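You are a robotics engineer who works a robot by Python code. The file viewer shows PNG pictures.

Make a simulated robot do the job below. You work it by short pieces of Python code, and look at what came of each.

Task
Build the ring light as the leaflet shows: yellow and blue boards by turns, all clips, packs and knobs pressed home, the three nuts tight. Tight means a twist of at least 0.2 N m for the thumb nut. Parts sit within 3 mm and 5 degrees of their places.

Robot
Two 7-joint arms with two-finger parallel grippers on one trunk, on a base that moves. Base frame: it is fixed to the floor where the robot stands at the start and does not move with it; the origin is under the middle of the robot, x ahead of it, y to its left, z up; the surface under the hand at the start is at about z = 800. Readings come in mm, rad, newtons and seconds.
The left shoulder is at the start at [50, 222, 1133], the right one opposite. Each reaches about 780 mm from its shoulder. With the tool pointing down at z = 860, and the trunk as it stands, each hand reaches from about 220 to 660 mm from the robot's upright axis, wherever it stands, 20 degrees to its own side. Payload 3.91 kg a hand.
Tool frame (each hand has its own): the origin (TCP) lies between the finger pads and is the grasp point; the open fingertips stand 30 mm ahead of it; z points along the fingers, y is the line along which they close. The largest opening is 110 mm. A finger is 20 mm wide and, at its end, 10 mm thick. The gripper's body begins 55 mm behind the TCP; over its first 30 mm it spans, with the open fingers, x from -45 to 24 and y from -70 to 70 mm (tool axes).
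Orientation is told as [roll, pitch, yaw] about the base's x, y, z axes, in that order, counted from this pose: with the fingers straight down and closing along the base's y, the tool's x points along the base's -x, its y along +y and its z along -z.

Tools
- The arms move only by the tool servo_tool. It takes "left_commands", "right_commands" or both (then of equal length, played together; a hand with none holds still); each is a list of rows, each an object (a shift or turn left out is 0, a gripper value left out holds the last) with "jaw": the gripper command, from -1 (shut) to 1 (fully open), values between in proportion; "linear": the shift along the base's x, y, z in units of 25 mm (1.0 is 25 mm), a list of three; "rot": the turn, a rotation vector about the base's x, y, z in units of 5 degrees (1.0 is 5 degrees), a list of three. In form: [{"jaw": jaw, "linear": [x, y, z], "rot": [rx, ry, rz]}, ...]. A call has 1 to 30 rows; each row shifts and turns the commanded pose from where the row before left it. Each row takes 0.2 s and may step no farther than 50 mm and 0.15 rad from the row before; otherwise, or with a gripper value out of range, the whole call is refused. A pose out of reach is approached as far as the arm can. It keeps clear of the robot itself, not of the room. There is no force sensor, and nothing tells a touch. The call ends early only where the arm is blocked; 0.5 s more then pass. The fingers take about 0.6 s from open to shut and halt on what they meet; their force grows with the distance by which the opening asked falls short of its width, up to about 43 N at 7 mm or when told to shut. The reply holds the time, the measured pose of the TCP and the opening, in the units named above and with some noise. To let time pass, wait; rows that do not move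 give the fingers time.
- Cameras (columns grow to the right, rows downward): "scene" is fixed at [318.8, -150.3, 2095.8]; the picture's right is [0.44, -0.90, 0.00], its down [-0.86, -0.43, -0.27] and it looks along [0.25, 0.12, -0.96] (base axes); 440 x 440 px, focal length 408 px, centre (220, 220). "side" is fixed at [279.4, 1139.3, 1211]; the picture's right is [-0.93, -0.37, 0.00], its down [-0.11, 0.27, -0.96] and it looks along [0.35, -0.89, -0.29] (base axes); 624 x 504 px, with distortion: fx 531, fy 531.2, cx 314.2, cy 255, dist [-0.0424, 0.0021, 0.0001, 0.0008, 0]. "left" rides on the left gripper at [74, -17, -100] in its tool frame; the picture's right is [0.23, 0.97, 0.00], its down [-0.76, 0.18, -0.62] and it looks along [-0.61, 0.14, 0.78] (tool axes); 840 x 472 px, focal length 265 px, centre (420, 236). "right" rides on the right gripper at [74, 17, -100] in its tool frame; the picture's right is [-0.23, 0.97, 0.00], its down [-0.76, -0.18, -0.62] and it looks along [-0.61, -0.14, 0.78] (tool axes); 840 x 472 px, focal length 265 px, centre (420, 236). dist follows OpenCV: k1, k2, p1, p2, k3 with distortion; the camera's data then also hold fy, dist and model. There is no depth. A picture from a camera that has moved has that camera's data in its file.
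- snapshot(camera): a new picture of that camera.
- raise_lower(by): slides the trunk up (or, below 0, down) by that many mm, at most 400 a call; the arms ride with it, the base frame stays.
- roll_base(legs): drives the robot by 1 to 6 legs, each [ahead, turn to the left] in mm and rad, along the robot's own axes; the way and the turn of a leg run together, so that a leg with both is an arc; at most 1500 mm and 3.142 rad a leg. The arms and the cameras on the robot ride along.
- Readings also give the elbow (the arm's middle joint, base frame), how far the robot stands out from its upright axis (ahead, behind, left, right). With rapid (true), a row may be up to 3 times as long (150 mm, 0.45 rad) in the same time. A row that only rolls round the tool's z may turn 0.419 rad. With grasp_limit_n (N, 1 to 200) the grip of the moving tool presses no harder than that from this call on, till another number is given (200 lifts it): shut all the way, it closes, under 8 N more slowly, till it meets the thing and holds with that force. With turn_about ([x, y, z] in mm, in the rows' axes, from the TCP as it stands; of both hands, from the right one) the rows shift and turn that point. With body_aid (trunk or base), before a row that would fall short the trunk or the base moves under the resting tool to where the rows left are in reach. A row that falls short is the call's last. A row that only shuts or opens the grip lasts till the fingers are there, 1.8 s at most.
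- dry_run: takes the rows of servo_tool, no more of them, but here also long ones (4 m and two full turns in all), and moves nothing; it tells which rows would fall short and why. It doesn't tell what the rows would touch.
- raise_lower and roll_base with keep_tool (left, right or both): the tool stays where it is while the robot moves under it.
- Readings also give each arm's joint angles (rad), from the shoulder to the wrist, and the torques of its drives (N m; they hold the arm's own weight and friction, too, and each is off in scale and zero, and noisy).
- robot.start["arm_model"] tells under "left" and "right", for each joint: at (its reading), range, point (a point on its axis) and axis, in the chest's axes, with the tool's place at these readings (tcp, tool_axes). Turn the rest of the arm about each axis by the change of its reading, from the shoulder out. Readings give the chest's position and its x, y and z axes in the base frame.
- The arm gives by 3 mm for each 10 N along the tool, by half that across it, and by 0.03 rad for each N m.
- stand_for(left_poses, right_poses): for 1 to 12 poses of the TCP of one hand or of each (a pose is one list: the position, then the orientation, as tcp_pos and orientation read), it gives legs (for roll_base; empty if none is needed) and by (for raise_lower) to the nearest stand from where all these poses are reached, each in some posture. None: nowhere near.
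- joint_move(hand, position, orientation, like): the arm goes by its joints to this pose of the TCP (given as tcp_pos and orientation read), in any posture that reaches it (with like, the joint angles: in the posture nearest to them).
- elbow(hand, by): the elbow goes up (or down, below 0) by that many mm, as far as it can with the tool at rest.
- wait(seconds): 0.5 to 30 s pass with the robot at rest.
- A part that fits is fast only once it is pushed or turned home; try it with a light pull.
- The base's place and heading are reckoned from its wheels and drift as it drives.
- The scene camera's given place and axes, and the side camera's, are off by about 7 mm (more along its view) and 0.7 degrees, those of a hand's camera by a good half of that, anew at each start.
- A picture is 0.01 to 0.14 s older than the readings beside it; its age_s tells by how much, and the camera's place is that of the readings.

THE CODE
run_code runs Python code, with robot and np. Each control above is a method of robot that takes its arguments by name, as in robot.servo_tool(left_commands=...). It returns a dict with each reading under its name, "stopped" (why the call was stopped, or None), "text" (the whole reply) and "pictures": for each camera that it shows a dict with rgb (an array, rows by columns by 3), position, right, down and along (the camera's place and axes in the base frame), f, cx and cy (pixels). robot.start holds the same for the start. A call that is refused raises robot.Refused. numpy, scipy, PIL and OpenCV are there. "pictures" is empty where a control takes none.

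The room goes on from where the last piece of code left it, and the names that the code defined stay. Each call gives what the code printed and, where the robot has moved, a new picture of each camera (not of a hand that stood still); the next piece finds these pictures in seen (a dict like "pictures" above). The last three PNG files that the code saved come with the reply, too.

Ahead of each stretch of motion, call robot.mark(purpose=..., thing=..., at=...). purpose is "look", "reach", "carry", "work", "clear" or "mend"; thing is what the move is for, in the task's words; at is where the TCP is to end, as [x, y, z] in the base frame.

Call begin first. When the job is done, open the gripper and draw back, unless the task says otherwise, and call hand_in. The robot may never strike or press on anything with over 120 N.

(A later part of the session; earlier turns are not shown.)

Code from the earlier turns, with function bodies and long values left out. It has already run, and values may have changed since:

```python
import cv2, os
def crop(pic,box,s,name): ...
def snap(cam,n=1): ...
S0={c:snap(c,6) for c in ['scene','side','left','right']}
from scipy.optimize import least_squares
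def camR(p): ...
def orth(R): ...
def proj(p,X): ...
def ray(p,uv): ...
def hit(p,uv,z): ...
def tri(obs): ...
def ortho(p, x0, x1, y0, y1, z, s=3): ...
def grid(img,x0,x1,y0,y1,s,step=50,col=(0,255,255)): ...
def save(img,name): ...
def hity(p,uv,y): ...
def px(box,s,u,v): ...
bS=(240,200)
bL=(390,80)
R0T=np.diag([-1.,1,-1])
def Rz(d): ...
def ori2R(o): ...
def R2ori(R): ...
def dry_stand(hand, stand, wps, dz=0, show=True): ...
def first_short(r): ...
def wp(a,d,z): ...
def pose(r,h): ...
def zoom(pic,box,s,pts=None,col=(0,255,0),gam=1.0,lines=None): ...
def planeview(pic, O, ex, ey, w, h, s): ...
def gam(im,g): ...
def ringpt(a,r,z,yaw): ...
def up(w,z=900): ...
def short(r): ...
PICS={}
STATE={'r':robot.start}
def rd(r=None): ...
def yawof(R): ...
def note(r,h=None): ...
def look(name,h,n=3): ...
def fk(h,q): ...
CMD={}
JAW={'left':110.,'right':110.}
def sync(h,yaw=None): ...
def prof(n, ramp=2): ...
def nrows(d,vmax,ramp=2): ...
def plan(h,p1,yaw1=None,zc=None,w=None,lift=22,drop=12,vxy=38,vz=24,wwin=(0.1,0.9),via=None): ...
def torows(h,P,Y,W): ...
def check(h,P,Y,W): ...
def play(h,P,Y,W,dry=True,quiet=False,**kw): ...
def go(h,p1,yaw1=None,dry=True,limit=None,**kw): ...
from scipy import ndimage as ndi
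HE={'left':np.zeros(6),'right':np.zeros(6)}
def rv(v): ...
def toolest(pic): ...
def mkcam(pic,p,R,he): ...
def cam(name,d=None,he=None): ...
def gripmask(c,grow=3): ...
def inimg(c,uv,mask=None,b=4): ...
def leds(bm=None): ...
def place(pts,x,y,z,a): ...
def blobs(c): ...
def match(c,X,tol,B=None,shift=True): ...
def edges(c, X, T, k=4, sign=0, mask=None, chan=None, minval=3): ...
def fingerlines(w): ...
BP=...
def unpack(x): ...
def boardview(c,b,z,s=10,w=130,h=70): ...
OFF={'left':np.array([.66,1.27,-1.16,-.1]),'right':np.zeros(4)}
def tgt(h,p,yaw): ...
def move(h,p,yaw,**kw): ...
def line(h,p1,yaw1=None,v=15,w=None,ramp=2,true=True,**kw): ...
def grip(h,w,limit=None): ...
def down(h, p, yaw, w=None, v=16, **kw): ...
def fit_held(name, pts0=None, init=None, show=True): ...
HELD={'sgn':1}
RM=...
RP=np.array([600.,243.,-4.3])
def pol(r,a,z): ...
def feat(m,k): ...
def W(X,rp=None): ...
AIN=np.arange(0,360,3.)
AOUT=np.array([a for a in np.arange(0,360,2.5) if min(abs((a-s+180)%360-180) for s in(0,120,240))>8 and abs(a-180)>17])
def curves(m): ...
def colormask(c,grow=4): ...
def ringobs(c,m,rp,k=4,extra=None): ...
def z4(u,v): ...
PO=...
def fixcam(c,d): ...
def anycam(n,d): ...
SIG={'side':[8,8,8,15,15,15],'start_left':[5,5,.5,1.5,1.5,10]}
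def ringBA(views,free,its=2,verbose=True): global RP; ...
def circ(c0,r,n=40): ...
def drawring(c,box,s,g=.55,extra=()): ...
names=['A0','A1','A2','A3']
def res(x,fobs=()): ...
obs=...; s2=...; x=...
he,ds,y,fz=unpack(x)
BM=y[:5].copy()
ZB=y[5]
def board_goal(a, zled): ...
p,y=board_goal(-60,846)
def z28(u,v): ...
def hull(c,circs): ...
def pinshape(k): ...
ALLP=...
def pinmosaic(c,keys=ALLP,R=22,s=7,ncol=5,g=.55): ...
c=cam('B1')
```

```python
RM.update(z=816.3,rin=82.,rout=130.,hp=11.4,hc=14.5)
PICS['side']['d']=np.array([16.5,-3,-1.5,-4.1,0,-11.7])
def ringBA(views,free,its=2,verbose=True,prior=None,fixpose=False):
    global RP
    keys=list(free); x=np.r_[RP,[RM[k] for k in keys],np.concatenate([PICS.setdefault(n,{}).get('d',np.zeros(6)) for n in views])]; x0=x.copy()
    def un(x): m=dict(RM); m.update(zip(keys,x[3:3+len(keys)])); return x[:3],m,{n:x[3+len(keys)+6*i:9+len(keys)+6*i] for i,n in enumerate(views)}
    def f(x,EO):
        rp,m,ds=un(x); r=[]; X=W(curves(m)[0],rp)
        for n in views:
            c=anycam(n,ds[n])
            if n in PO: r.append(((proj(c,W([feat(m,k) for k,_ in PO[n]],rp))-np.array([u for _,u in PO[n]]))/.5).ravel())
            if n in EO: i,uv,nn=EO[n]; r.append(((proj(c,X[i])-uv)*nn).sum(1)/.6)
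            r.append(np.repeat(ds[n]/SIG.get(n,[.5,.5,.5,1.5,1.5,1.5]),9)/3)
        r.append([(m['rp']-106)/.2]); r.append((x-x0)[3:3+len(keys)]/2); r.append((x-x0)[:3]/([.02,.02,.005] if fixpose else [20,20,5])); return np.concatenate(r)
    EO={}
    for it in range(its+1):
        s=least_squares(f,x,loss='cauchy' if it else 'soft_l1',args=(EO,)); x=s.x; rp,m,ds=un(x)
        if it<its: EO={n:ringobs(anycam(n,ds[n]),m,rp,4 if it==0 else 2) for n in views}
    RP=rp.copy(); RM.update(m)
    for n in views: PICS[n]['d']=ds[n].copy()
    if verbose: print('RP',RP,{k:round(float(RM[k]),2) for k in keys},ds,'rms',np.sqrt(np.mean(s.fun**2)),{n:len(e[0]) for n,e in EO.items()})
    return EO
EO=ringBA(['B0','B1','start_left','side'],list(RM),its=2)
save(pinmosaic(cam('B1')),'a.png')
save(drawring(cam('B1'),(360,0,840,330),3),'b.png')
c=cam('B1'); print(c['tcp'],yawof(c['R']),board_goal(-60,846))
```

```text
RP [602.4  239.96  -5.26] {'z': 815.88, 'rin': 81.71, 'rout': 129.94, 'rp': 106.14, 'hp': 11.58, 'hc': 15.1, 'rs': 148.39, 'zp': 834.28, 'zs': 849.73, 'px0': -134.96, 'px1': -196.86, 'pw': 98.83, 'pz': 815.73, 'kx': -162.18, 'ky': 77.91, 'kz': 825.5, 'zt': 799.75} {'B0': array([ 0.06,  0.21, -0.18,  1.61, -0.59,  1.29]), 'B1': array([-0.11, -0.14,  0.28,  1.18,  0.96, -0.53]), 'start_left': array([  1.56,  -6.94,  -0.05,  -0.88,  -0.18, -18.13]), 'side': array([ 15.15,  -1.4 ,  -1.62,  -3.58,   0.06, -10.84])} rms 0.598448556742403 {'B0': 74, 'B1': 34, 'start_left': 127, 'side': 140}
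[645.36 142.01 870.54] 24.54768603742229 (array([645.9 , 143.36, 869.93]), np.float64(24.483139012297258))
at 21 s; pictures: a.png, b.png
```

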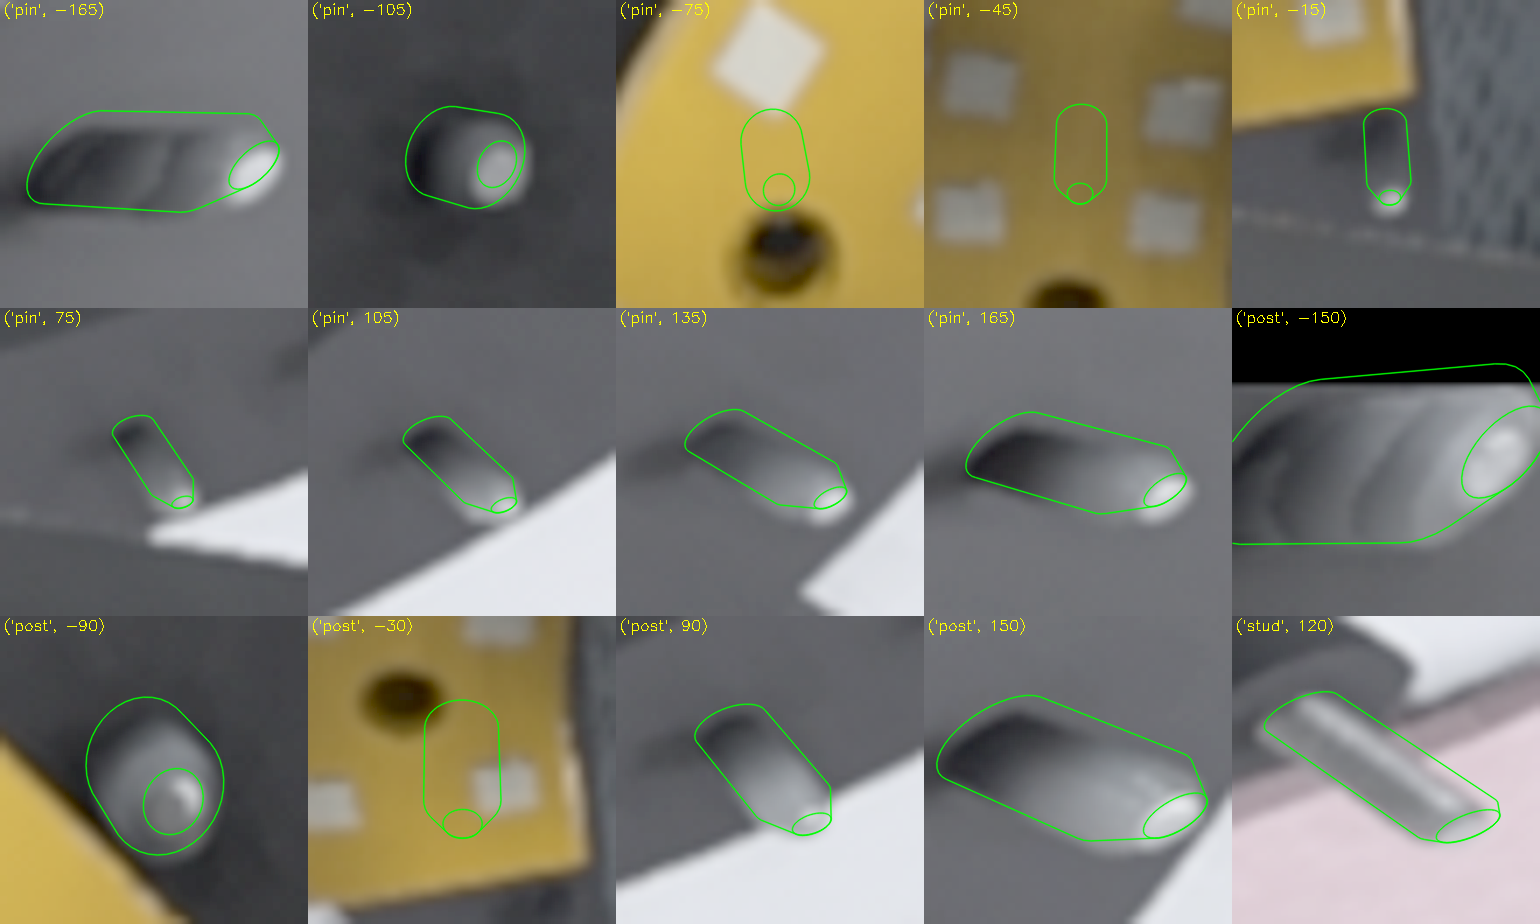

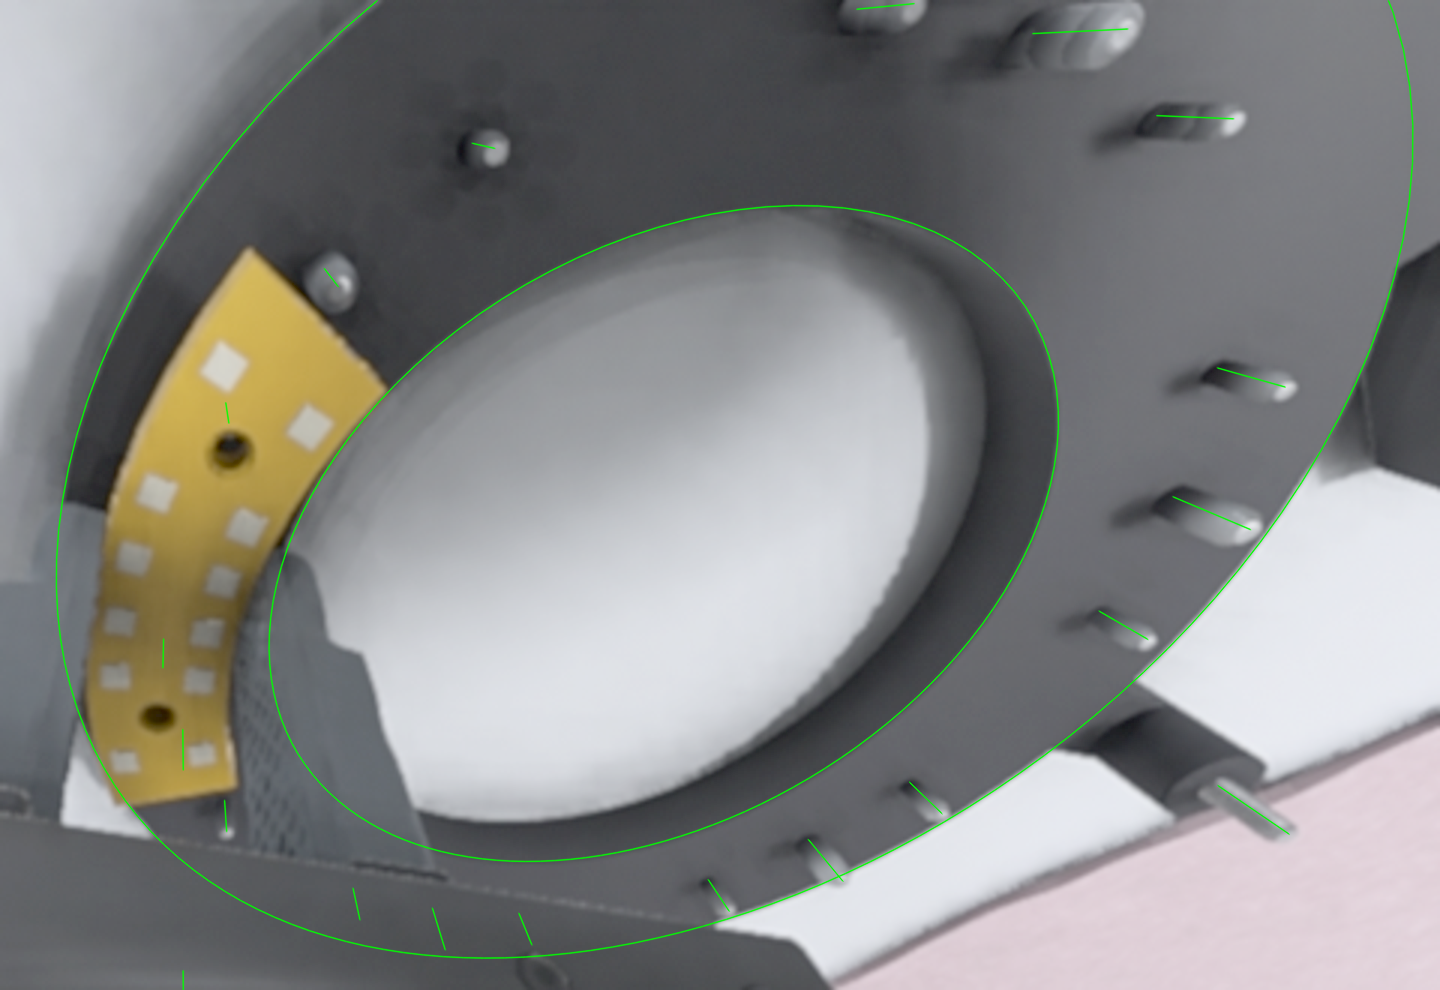

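```python
def outline(c,O,prof_,Rm=np.eye(3),step=1.5,na=48):
    # silhouette of a convex body of revolution: returns weights over levels, unit directions, outward image normals
    a=np.arange(na)*2*np.pi/na; U=np.stack([np.cos(a),np.sin(a),0*a],1); nl=len(prof_)
    P=np.vstack([O+(r*U+[0,0,z])@Rm.T for r,z in prof_]); q=proj(c,P); idx=cv2.convexHull(q.astype(np.float32),returnPoints=False)[:,0]
    Q=q[idx]; d=np.roll(Q,-1,0)-Q; L=np.linalg.norm(d,axis=1); cs=np.r_[0,np.cumsum(L)]; cen=Q.mean(0); Wt=[];D=[];N=[]
    for s in np.arange(step/2,cs[-1],step):
        j=np.searchsorted(cs,s)-1; t=(s-cs[j])/L[j]; i0,i1=idx[j],idx[(j+1)%len(idx)]
        w=np.zeros(nl); w[i0//na]+=1-t; w[i1//na]+=t; u=(1-t)*U[i0%na]+t*U[i1%na]; n=np.array([d[j,1],-d[j,0]])/L[j]
        if n@(Q[j]-cen)<0: n=-n
        Wt.append(w);D.append(u/np.linalg.norm(u));N.append(n)
    return np.array(Wt),np.array(D),np.array(N)
def olpts(O,prof_,Wt,D,Rm=np.eye(3)):
    pr=np.array(prof_,float); r=Wt@pr[:,0]; z=Wt@pr[:,1]; return O+(D*r[:,None]+np.outer(z,[0,0,1.]))@Rm.T
def edges2(img,uv,n,k=2,sign=0,minval=3):
    s=np.arange(-k-1,k+1.01,.25); q=(uv[:,None]+n[:,None]*s[None,:,None]-.5).astype(np.float32)
    pr=cv2.remap(img.astype(np.float32),q[...,0],q[...,1],cv2.INTER_CUBIC,borderMode=cv2.BORDER_REPLICATE)
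    if pr.ndim==2: pr=pr[...,None]
    g=ndi.gaussian_filter1d(pr,2,axis=1,order=1)*4; g=np.sqrt((g**2).mean(2)) if sign==0 else g.mean(2)*sign
    j=g[:,4:-4].argmax(1)+4; i=np.arange(len(uv)); a,b,d=g[i,j-1],g[i,j],g[i,j+1]
    ok=(b>minval)&(b>=a)&(b>=d); off=s[j]+.25*np.clip((a-d)/(2*(a-2*b+d)-1e-9),-1,1)
    return ok,uv+n*off[:,None],b
RM.update(pr=2.5,prt=1.5,pt=2.5,cr=4.,crt=2.,ct=4.,sr=3.,srt=2.3,st=1.,kr=3.,krt=1.8,kt=2.5)
def pinprof(m,k):
    p=feat(m,k); t={'pin':'p','post':'c','stud':'s','knob':'k'}[k[0]]; z0={'p':m['z'],'c':m['z'],'s':m['zp'],'k':m['pz']}[t]
    return np.array([p[0],p[1],0]),[(m[t+'r'],z0),(m[t+'r'],p[2]-m[t+'t']),(m[t+'rt'],p[2])]
def pinshape(k):
    O,pr=pinprof(RM,k); O=W(O); return [circ(O+[0,0,z],r) for r,z in pr]
HIDDEN=set()
def pinobs(c,m,rp,k=2,skip=()):
    mask=gripmask(c,2)|colormask(c,1); g=c['rgb'].astype(float).mean(2); bright=g>150; out=[]
    for key in ALLP:
        if key in HIDDEN or key in skip: continue
        O,pr=pinprof(m,key); Ow=W(O,rp); v=Ow+[0,0,pr[-1][1]]-c['position']
        if v@c['along']<25 or np.linalg.norm(v)>330: continue
        Wt,D,N=outline(c,Ow,pr); X=olpts(Ow,pr,Wt,D); uv=proj(c,X)
        ok=inimg(c,uv,mask,4)&(Wt[:,0]<.3)
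        if ok.sum()<4: continue
        o2,e,b=edges2(g,uv,N,k,-1,3); ok&=o2
        far=np.clip((uv+N*4).astype(int),0,[839,471]); ok&=~bright[far[:,1],far[:,0]]
        if ok.sum()>=4: out.append((key,Wt[ok],D[ok],e[ok],N[ok]))
    return out
def ringBA(views,free,its=2,verbose=True,fixpose=False,manual=('side','start_left'),k0=3,esig=.8,posesig=(20,20,5)):
    global RP
    keys=list(free); x=np.r_[RP,[RM[k] for k in keys],np.concatenate([PICS.setdefault(n,{}).get('d',np.zeros(6)) for n in views])]; x0=x.copy()
    def un(x): m=dict(RM); m.update(zip(keys,x[3:3+len(keys)])); return x[:3],m,{n:x[3+len(keys)+6*i:9+len(keys)+6*i] for i,n in enumerate(views)}
    def f(x,EO,QO):
        rp,m,ds=un(x); r=[]; X=W(curves(m)[0],rp)
        for n in views:
            c=anycam(n,ds[n])
            if n in PO and n in manual: r.append(((proj(c,W([feat(m,k) for k,_ in PO[n]],rp))-np.array([u for _,u in PO[n]]))/.7).ravel())
            i,uv,nn=EO[n]
            if len(i): r.append(((proj(c,X[i])-uv)*nn).sum(1)/esig)
            for key,Wt,D,e,N in QO.get(n,()):
                O,pr=pinprof(m,key); r.append(((proj(c,olpts(W(O,rp),pr,Wt,D))-e)*N).sum(1)/.7)
            r.append(np.repeat(ds[n]/SIG.get(n,[.5,.5,.5,1.5,1.5,1.5]),16)/4)
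        r.append(np.repeat([(m['rp']-106)/.1],16)/4); r.append((x-x0)[3:3+len(keys)]/1); r.append(np.repeat((x-x0)[:3]/([.02,.02,.005] if fixpose else posesig),16)/4); return np.concatenate(r)
    for it in range(its):
        rp,m,ds=un(x); k=k0 if it==0 else 2
        EO={n:ringobs(anycam(n,ds[n]),m,rp,k) for n in views}; QO={n:pinobs(anycam(n,ds[n]),m,rp,k) for n in views if n not in ('side','start_left')}
        s=least_squares(f,x,loss='cauchy',args=(EO,QO)); x=s.x
    rp,m,ds=un(x); RP=rp.copy(); RM.update(m)
    for n in views: PICS[n]['d']=ds[n].copy()
    if verbose: print('RP',RP,{k:round(float(RM[k]),2) for k in keys},ds,'rms %.2f'%np.sqrt(np.mean(s.fun**2)),{n:(len(e[0]),len(QO.get(n,())),sum(len(q[1]) for q in QO.get(n,()))) for n,e in EO.items()})
    return EO,QO
EO,QO=ringBA(['B0','B1','start_left','side'],list(RM),its=3)
save(pinmosaic(cam('B1')),'a.png'); save(pinmosaic(cam('B0'),R=15,s=10),'b.png')
c=cam('B1'); print(c['tcp'],yawof(c['R']),board_goal(-60,846))
```

```text
RP [602.79 239.96  -5.33] {'z': 815.9, 'rin': 81.91, 'rout': 130.07, 'rp': 106.01, 'hp': 12.35, 'hc': 15.41, 'rs': 148.36, 'zp': 834.34, 'zs': 849.59, 'px0': -134.65, 'px1': -197.31, 'pw': 98.9, 'pz': 815.15, 'kx': -162.31, 'ky': 77.94, 'kz': 825.71, 'zt': 799.8, 'pr': 2.3, 'prt': 1.42, 'pt': 1.98, 'cr': 3.58, 'crt': 1.94, 'ct': 2.12, 'sr': 3.13, 'srt': 2.3, 'st': 1.35, 'kr': 2.01, 'krt': 1.4, 'kt': 2.5} {'B0': array([ 0.19,  0.26, -0.51,  1.02, -0.37,  1.45]), 'B1': array([-0.26, -0.19,  0.61, -0.56,  1.26, -0.67]), 'start_left': array([  1.89,  -7.18,  -0.02,  -0.59,  -0.36, -17.78]), 'side': array([ 15.11,  -1.17,  -1.21,  -2.72,  -1.79, -11.32])} rms 0.52 {'B0': (74, 10, 98), 'B1': (36, 12, 167), 'start_left': (127, 0, 0), 'side': (140, 0, 0)}
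[645.22 141.96 870.88] 24.540095191040834 (array([646.12, 143.43, 869.93]), np.float64(24.415325910074174))
at 21 s; pictures: a.png, b.png
```

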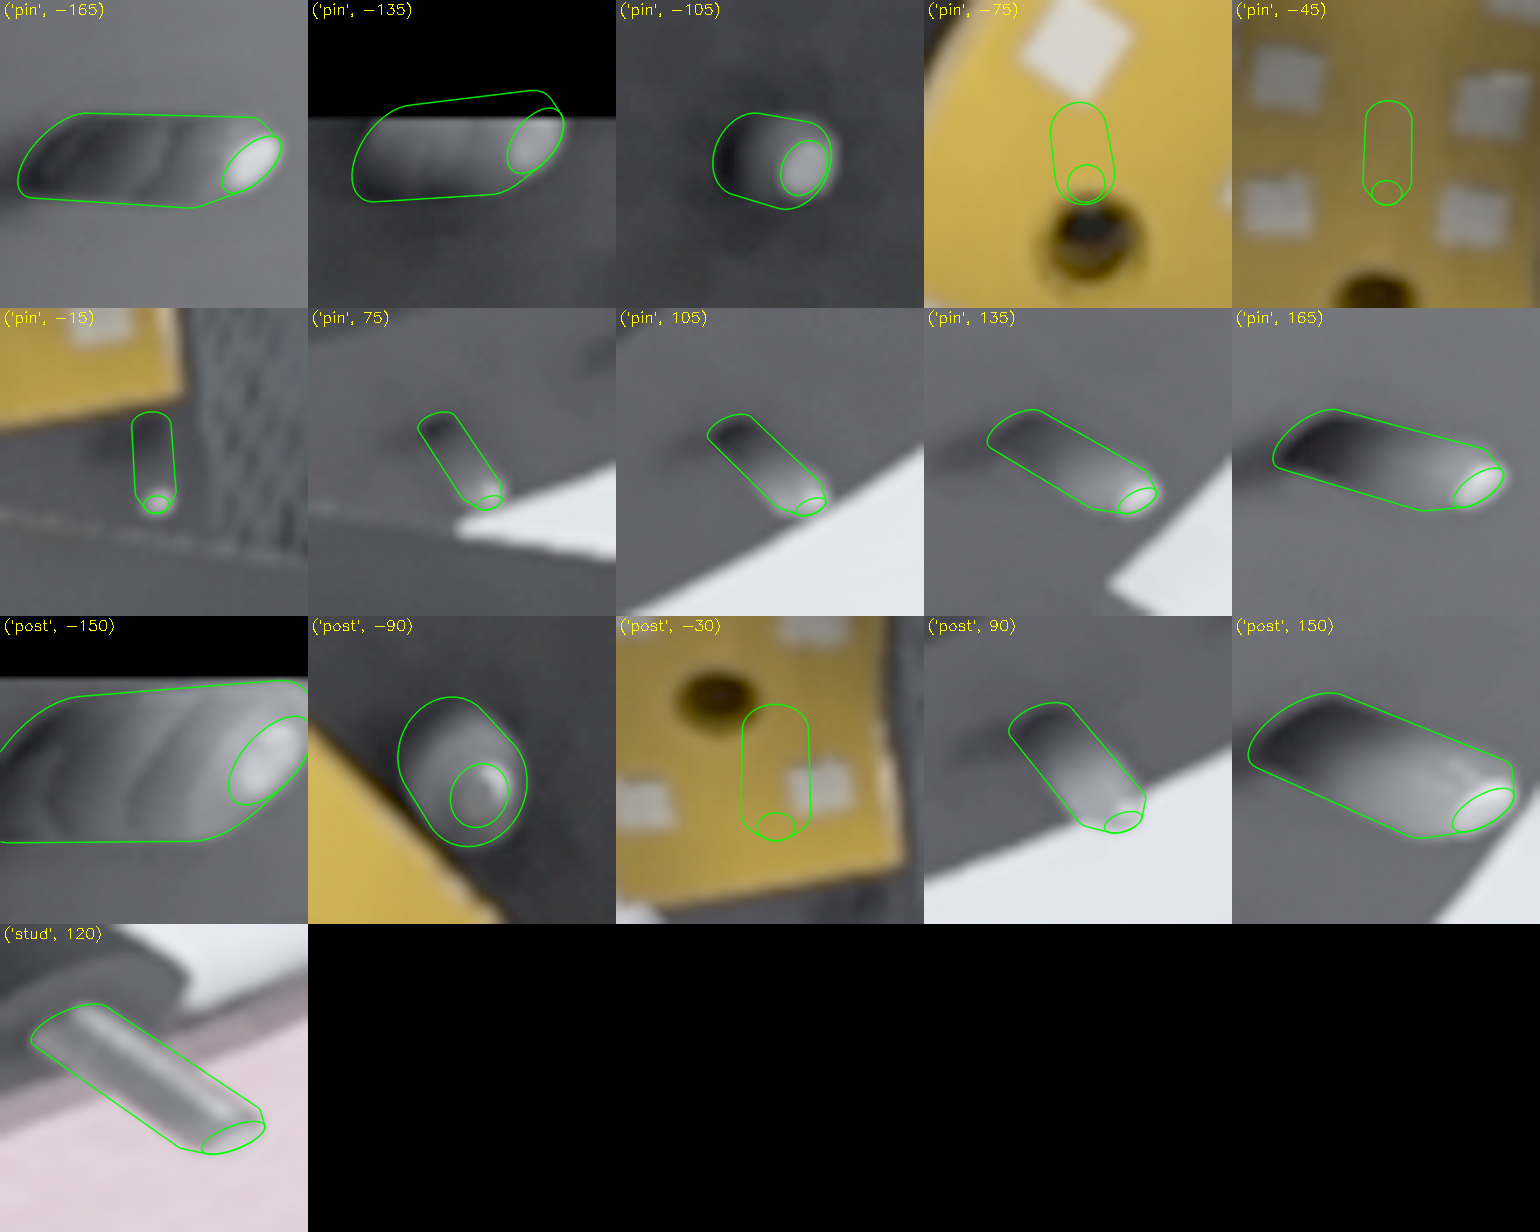

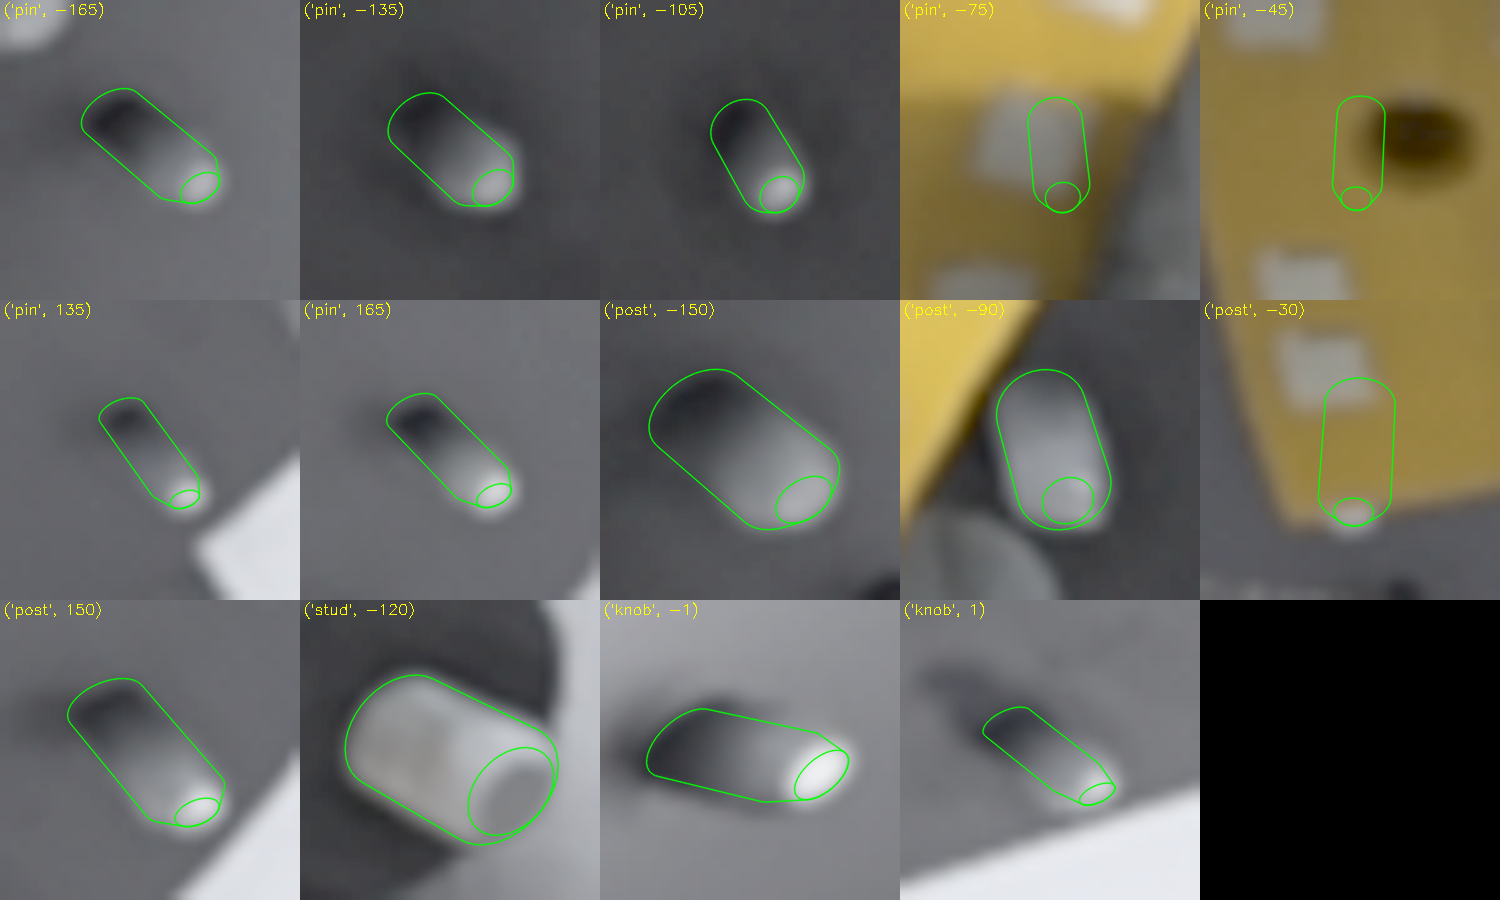

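```python
def setoff(name):
    c=cam(name); h=c['hand']; dy=(yawof(c['R'])-CMD[h]['yaw']+180)%360-180
    OFF[h]=np.r_[c['tcp']-CMD[h]['p'],dy]; return OFF[h]
def locring(name,**kw):
    ringBA([name],[],its=2,fixpose=True,verbose=False,**kw); print(name,'d',PICS[name]['d'],'tcp',cam(name)['tcp'],'OFF',setoff(name))
print(setoff('B1'))
p,y=board_goal(-60,832.5)
down('left',p,y,v=6)
look('B2','left',2); fit_held('B2'); locring('B2'); print(board_goal(-60,832.5))
save(drawring(cam('B2'),(340,20,640,300),4.5),'a.png')
```

```text
[-0.13  0.46  0.01 -0.16]
left t=21.8 n=4 cmd [646.25 142.96 856.42] 24.6 err [-0.15 -0.16  0.18] mrad [ 0. -1.  1.] w 26.7 q [ 1.72  2.04 -1.95  1.78 -1.69  1.35 -2.09] elb z 1110.3
B2 cam rel [ 73.63 -17.56 -98.27] rot dev mrad [ 0.94 -0.15 -0.44]
B2 held [ -0.95  -0.21  24.     2.98 -18.86  -5.06] n 12 rms px 0.24292463726612515 sd [0.18 0.06 0.38 9.42 6.9  1.37]
B2 d [ 0.3   0.48 -0.69 -1.6   0.19 -0.47] tcp [646.64 143.13 855.22] OFF [ 0.39  0.17 -1.2   0.05]
(array([646.09, 143.42, 856.5 ]), np.float64(24.385762857580005))
at 22 s; pictures: scene, left, side, a.png
```

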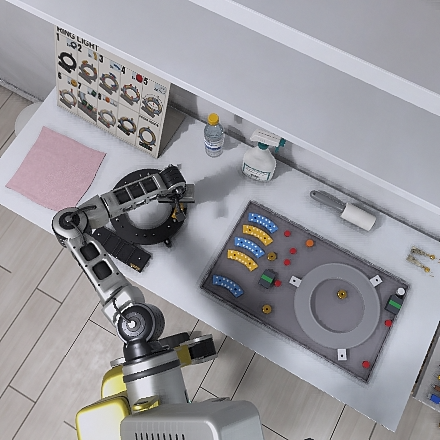

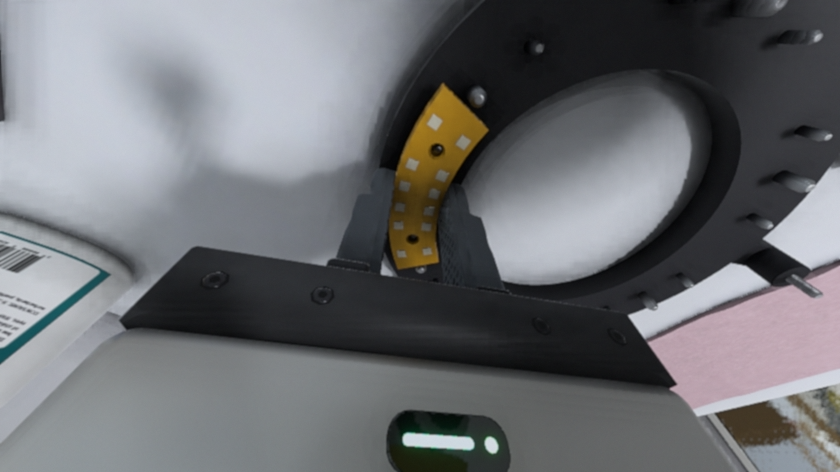

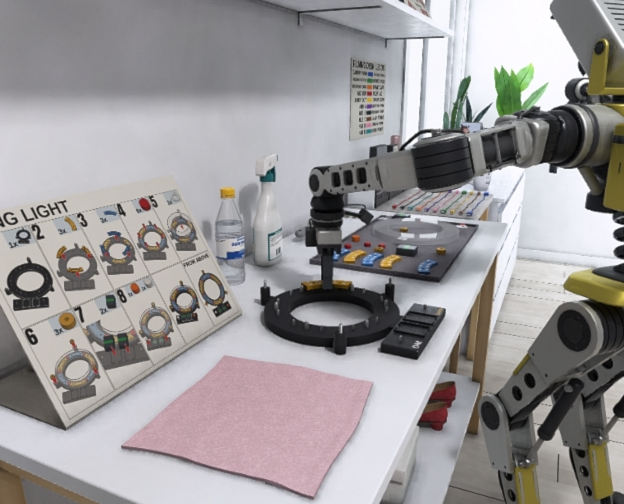

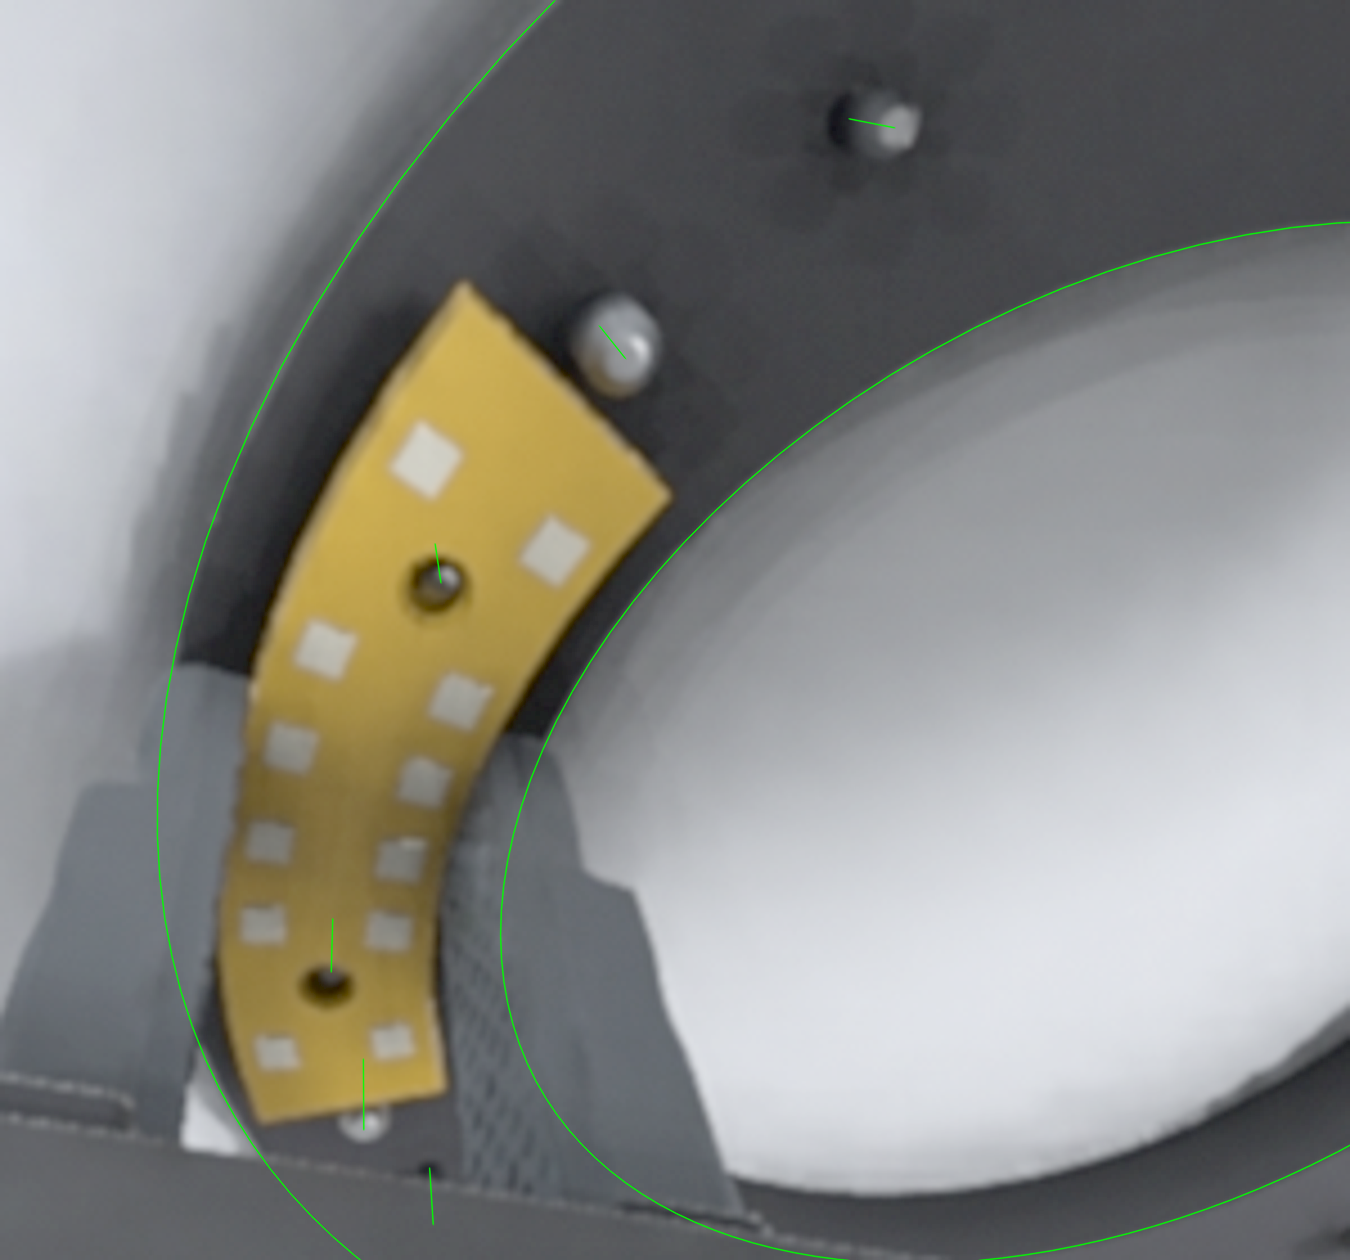

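```python
def loctray(name,keys):
    pic=PICS[name]; d=np.zeros(6); B=blobs(cam(name))
    for it in range(3):
        c=cam(name,d); ob=[]
        X=np.vstack([place(leds(),BP[k][0],BP[k][1],ZB,BP[k][2]) for k in keys]); i,uv=match(c,X,5 if it==0 else 1.3,B,it==0)
        s=least_squares(lambda d: np.r_[((proj(cam(name,d),X[i])-uv)/.3).ravel(),np.repeat(d/[.7,.7,.7,1.5,1.5,1.5],16)/4],d,loss='soft_l1'); d=s.x
    pic['d']=d; print(name,'n',len(i),'d',d,'OFF',setoff(name))
def fitboard(name,b0,z,tol=5):
    c=cam(name); B=blobs(c); b=np.r_[b0,z].astype(float)
    for it in range(3):
        i,uv=match(c,place(leds(),b[0],b[1],b[3],b[2]),tol if it==0 else 1.5,B,it==0)
        if len(i)<3: return None
        b=least_squares(lambda b: np.r_[((proj(c,place(leds()[i],b[0],b[1],b[3],b[2]))-uv)/.2).ravel(),(b[3]-z)/1.],b,loss='soft_l1').x
    return b,len(i)
def placepose(a): p=W(pol(106,a,0)); return np.array([p[0],p[1],RP[2]+a])
PLACED={}
def seat_board(a,tag):
    p,y=board_goal(a,822.3); line('left',p,y,v=4,ramp=1,dry=False)
    robot.mark(purpose='clear',thing='board',at=[float(v) for v in p+[0,0,40]])
    grip('left',35)
    look(tag,'left',2); locring(tag); r=fitboard(tag,placepose(a),823.)
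    print('seated at',r,'wanted',placepose(a)); PLACED[a]=r; return r
def reach_board(k,yaw,tag,thing):
    b=BP[k]; robot.mark(purpose='reach',thing=thing,at=[float(b[0]),float(b[1]),835.])
    move('left',[b[0],b[1],868],yaw,zc=893,lift=36,drop=0,w=38 if abs(JAW['left']-38)>=3 else None,wwin=(0.3,0.3001))
    look(tag,'left',2); loctray(tag,list(BP))
r=seat_board(-60,'B3'); del BP['y1']
assert abs(r[0][3]-823)<1.5 and np.linalg.norm(r[0][:2]-placepose(-60)[:2])<1.5
reach_board('y2',85.6,'C0','yellow board')
save(drawring(cam('B3'),(340,20,640,300),4),'a.png')
```

```text
left t=22.9 n=4 cmd [645.7  143.26 847.5 ] 24.3 err [0.6  0.24 0.4 ] mrad [-3.  1. -2.] w 26.7 q [ 1.72  2.03 -1.97  1.77 -1.69  1.32 -2.1 ] elb z 1113.4
left t=23.4 n=1 cmd [645.7  143.26 847.5 ] 24.3 err [0.6  0.14 0.2 ] mrad [-2. -1. -2.] w 34.6 q [ 1.72  2.03 -1.97  1.77 -1.69  1.32 -2.1 ] elb z 1110.5
B3 cam rel [  73.54  -16.66 -100.57] rot dev mrad [-1.45 -1.06 -1.01]
B3 d [-0.29  0.36 -0.54 -0.62 -0.57  0.18] tcp [646.12 144.01 847.4 ] OFF [ 0.41  0.75 -0.1  -0.06]
seated at (array([646.76, 143.87, -65.34, 824.66]), 12) wanted [647.04 143.63 -65.33]
Traceback (most recent call last):
  File "code27", line 29, in <module>
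    assert abs(r[0][3]-823)<1.5 and np.linalg.norm(r[0][:2]-placepose(-60)[:2])<1.5
           ^^^^^^^^^^^^^^^^^^^^^^^^^^^^^^^^^^^^^^^^^^^^^^^^^^^^^^^^^^^^^^^^^^^^^^^^
AssertionError
at 23 s; pictures: scene, left, side
```

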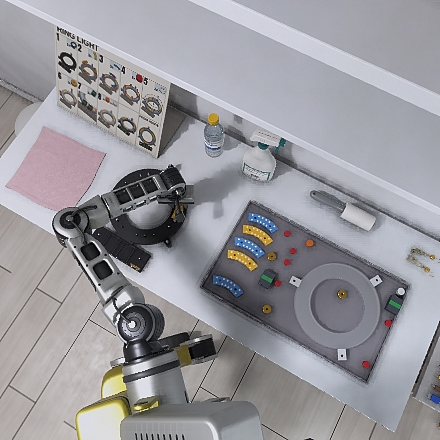

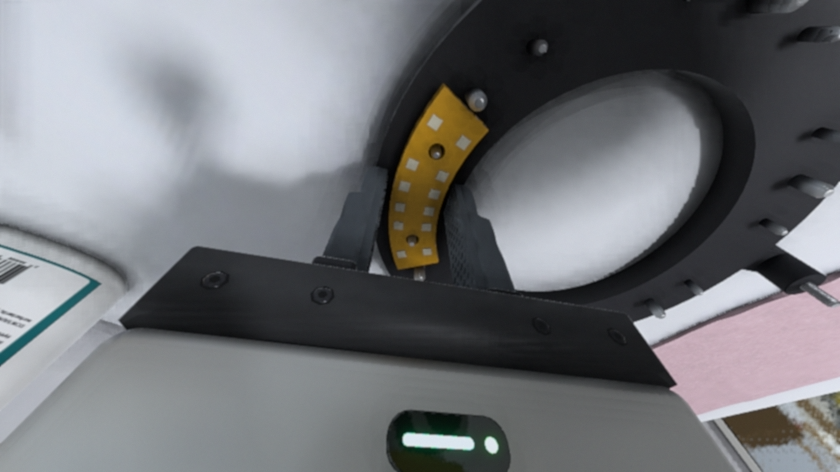

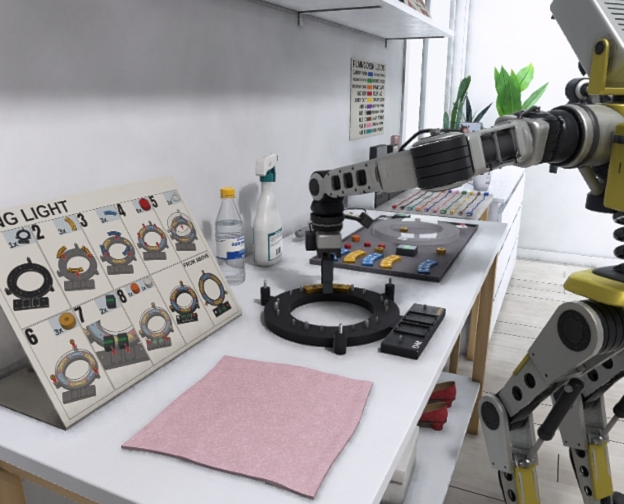

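```python
def boardlines(b,zt,zb):
    a=np.radians(np.linspace(-27,27,30)); o=np.r_[np.stack([120*np.cos(a)-106,120*np.sin(a)],1),np.stack([92*np.cos(a)-106,92*np.sin(a)],1)[::-1]]; o=np.r_[o,o[:1]]; o=np.c_[o,np.zeros(len(o))]
    return [place(o,b[0],b[1],z,b[2]) for z in (zt,zb)]
c=cam('A3'); save(zoom(c,(20,0,300,260),5,gam=.6,lines=[proj(c,L) for k in ('y3','b2') for L in boardlines(BP[k],ZB-.6,ZB-7.6)]),'a.png')
c=cam('B3'); save(drawring(c,(370,60,530,300),5,extra=boardlines(PLACED[-60][0],824,817)[:1]),'b.png')
fit_held('B3')
```

```text
B3 held [ -0.78  -0.27  23.32  -4.8  -10.79  -5.1 ] n 12 rms px 0.23094136022787654 sd [0.14 0.05 0.29 7.62 4.74 1.53]
at 23 s; pictures: a.png, b.png
```

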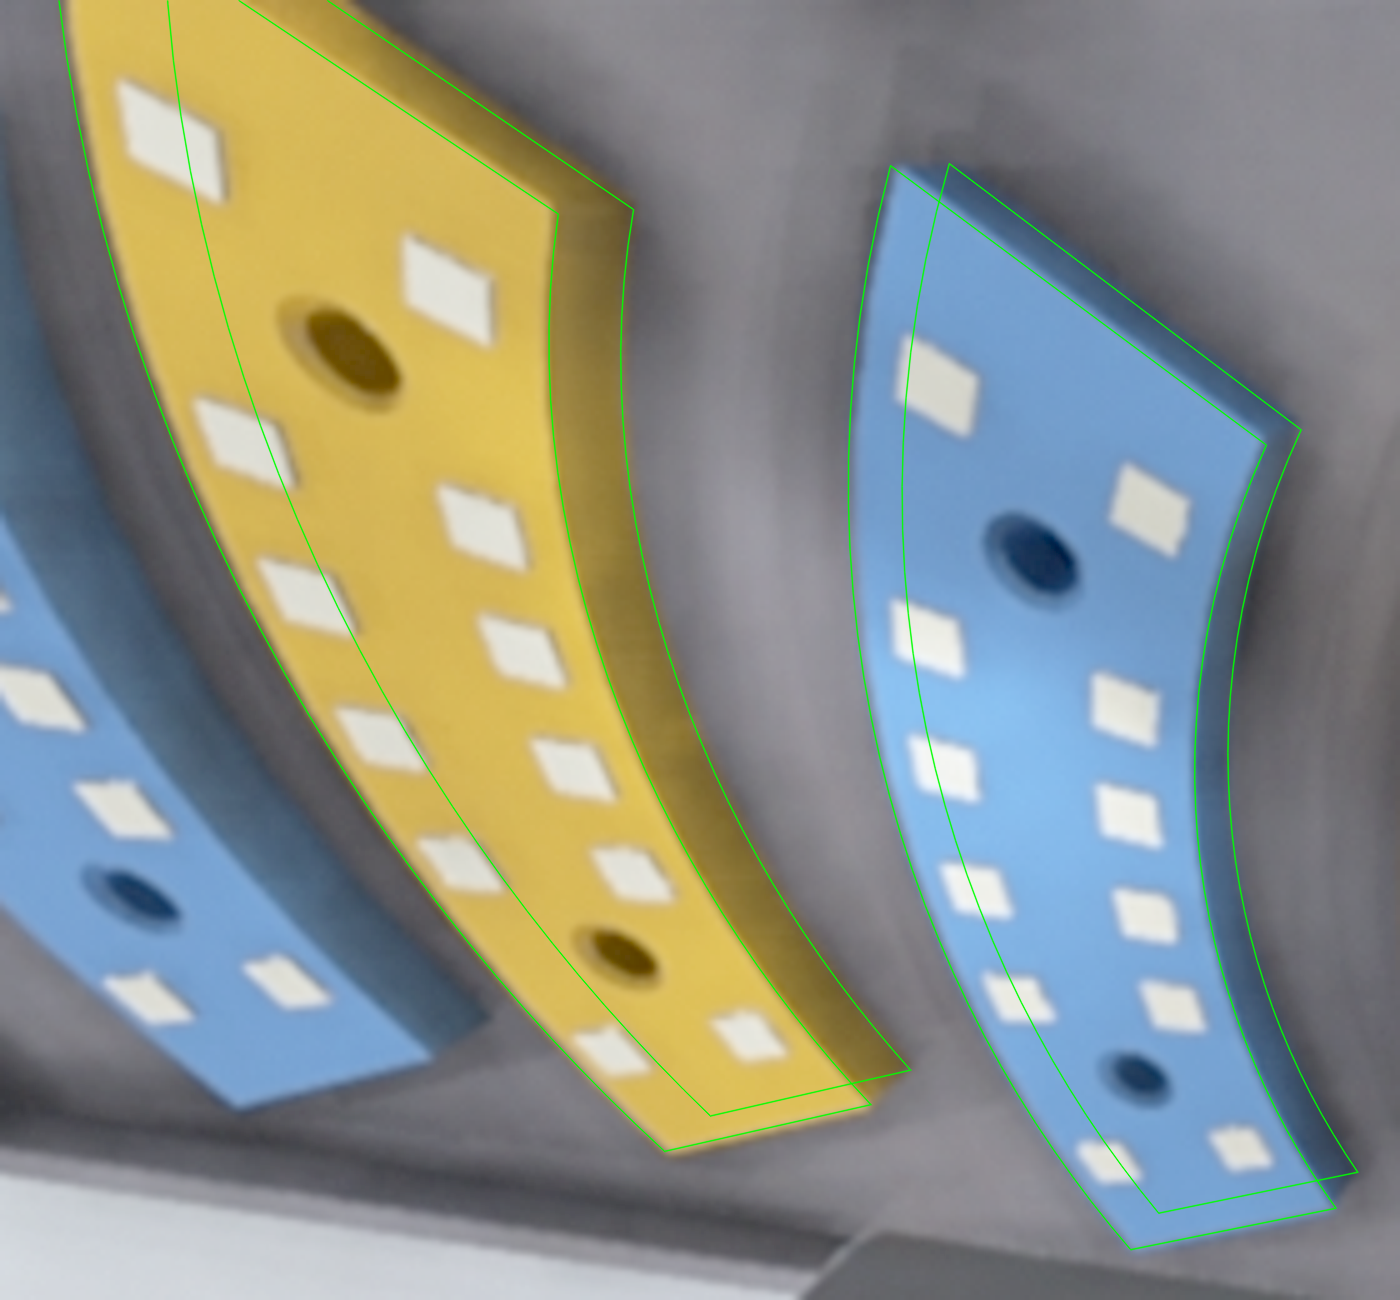

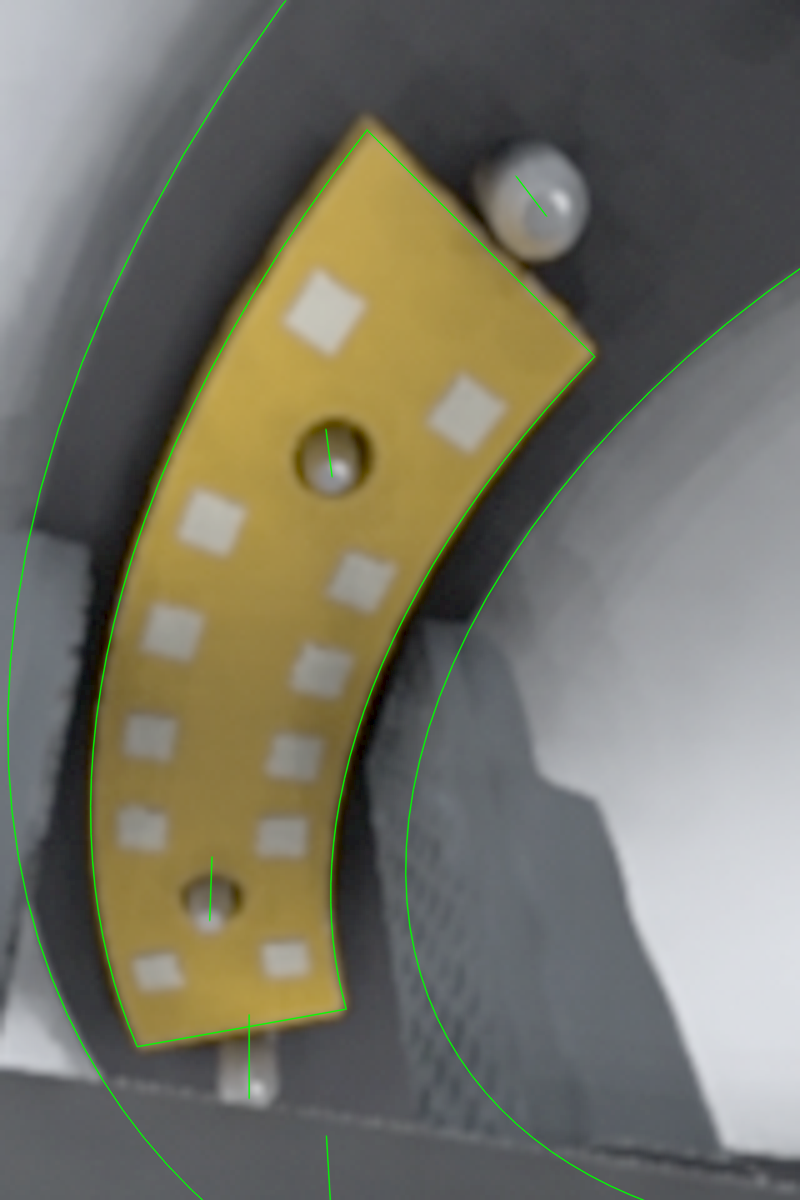

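```python
def seat_board(a,tag):
    p,y=board_goal(a,823.6); down('left',p,y,v=4,dry=False) 
    robot.mark(purpose='clear',thing='board',at=[float(v) for v in p+[0,0,40]])
    grip('left',35)
    look(tag,'left',2); locring(tag); r=fitboard(tag,placepose(a),824.4)
    print('seated at',r,'wanted',placepose(a)); PLACED[a]=r
    assert abs(r[0][3]-824.4)<1.5 and np.linalg.norm(r[0][:2]-placepose(a)[:2])<1.5
    return r
def pick_board(k,flip,tag):
    b=BP[k]; yaw=b[2]+90+180*flip; yaw+=360*np.round((CMD['left']['yaw']-yaw)/360)
    down('left',[b[0],b[1],835.3],yaw,v=12); grip('left',0,limit=28)
    HELD['sgn']=-1 if flip else 1; del BP[k]
    look(tag,'left',1); fit_held(tag); assert 25<STATE['r']['left_grip_width']<28.5
def carry_board(a,yaw,tag,thing):
    HELD['yaw']=yaw; p,y=board_goal(a,842.5); robot.mark(purpose='carry',thing=thing,at=[float(p[0]),float(p[1]),848.])
    move('left',p,y,zc=895,lift=15,drop=22)
    look(tag,'left',3); fit_held(tag); locring(tag); p,y=board_goal(a,842.5); c=cam(tag); print('to go',p-c['tcp'],(y-yawof(c['R'])+180)%360-180)
reach_board('y2',85.6,'C0','yellow board')
pick_board('y2',0,'C1')
carry_board(60,145,'C2','yellow board')
save(drawring(cam('C2'),(300,0,840,330),2.8),'a.png'); save(pinmosaic(cam('C2')),'b.png')
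```

```text
left t=26.3 n=12 cmd [ 575.84 -116.45  868.1 ] 85.7 err [-0.84  1.85 -1.2 ] mrad [4. 3. 1.] w 37.5 q [ 1.61  1.4  -1.89  2.05 -1.7   1.32 -0.13] elb z 1128.9
C0 cam rel [ 73.82 -18.3  -99.95] rot dev mrad [ 1.78 -1.95 -0.09]
C0 n 57 d [ 1.63 -0.76 -0.71  0.26 -0.86 -0.67] OFF [ 1.35  1.16 -1.91  0.02]
left t=27.3 n=4 cmd [ 574.91 -116.86  837.21] 85.6 err [ 0.89  1.16 -1.71] mrad [ 4.  3. -0.] w 37.5 q [ 1.54  1.36 -1.92  2.01 -1.75  1.24 -0.12] elb z 1125.1
left t=28.2 n=1 cmd [ 574.91 -116.86  837.21] 85.6 err [ 0.59  0.56 -1.81] mrad [4. 1. 2.] w 27.0 q [ 1.54  1.36 -1.92  2.02 -1.75  1.24 -0.11] elb z 1125.1
C1 cam rel [  72.06  -16.56 -100.61] rot dev mrad [-0.92 -0.16  1.44]
C1 held [-0.83 -0.22 23.31  0.46 -5.51  2.36] n 12 rms px 0.2529983790180699 sd [0.15 0.06 0.31 6.77 5.06 1.59]
left t=32.3 n=18 cmd [663.29 324.64 867.72] 144.8 err [ 1.01  1.66 -0.92] mrad [ 3. -3. -0.] w 27.0 q [ 1.77  2.14 -1.85  1.25 -1.64  1.43 -0.63] elb z 1096.5
C2 cam rel [ 72.36 -17.5  -99.56] rot dev mrad [0.44 0.43 1.05]
C2 held [-0.54 -0.4  22.71 -6.4   1.78 -0.07] n 12 rms px 0.25757912333413585 sd [0.14 0.05 0.29 7.06 4.6  1.24]
C2 d [ 0.98 -0.55 -0.16 -0.77  0.65 -0.45] tcp [664.88 326.3  866.45] OFF [ 1.59  1.67 -1.27 -0.06]
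to go [-0.58 -0.49 -1.24] -0.05993957170710473
at 32 s; pictures: scene, left, side, a.png, b.png
```

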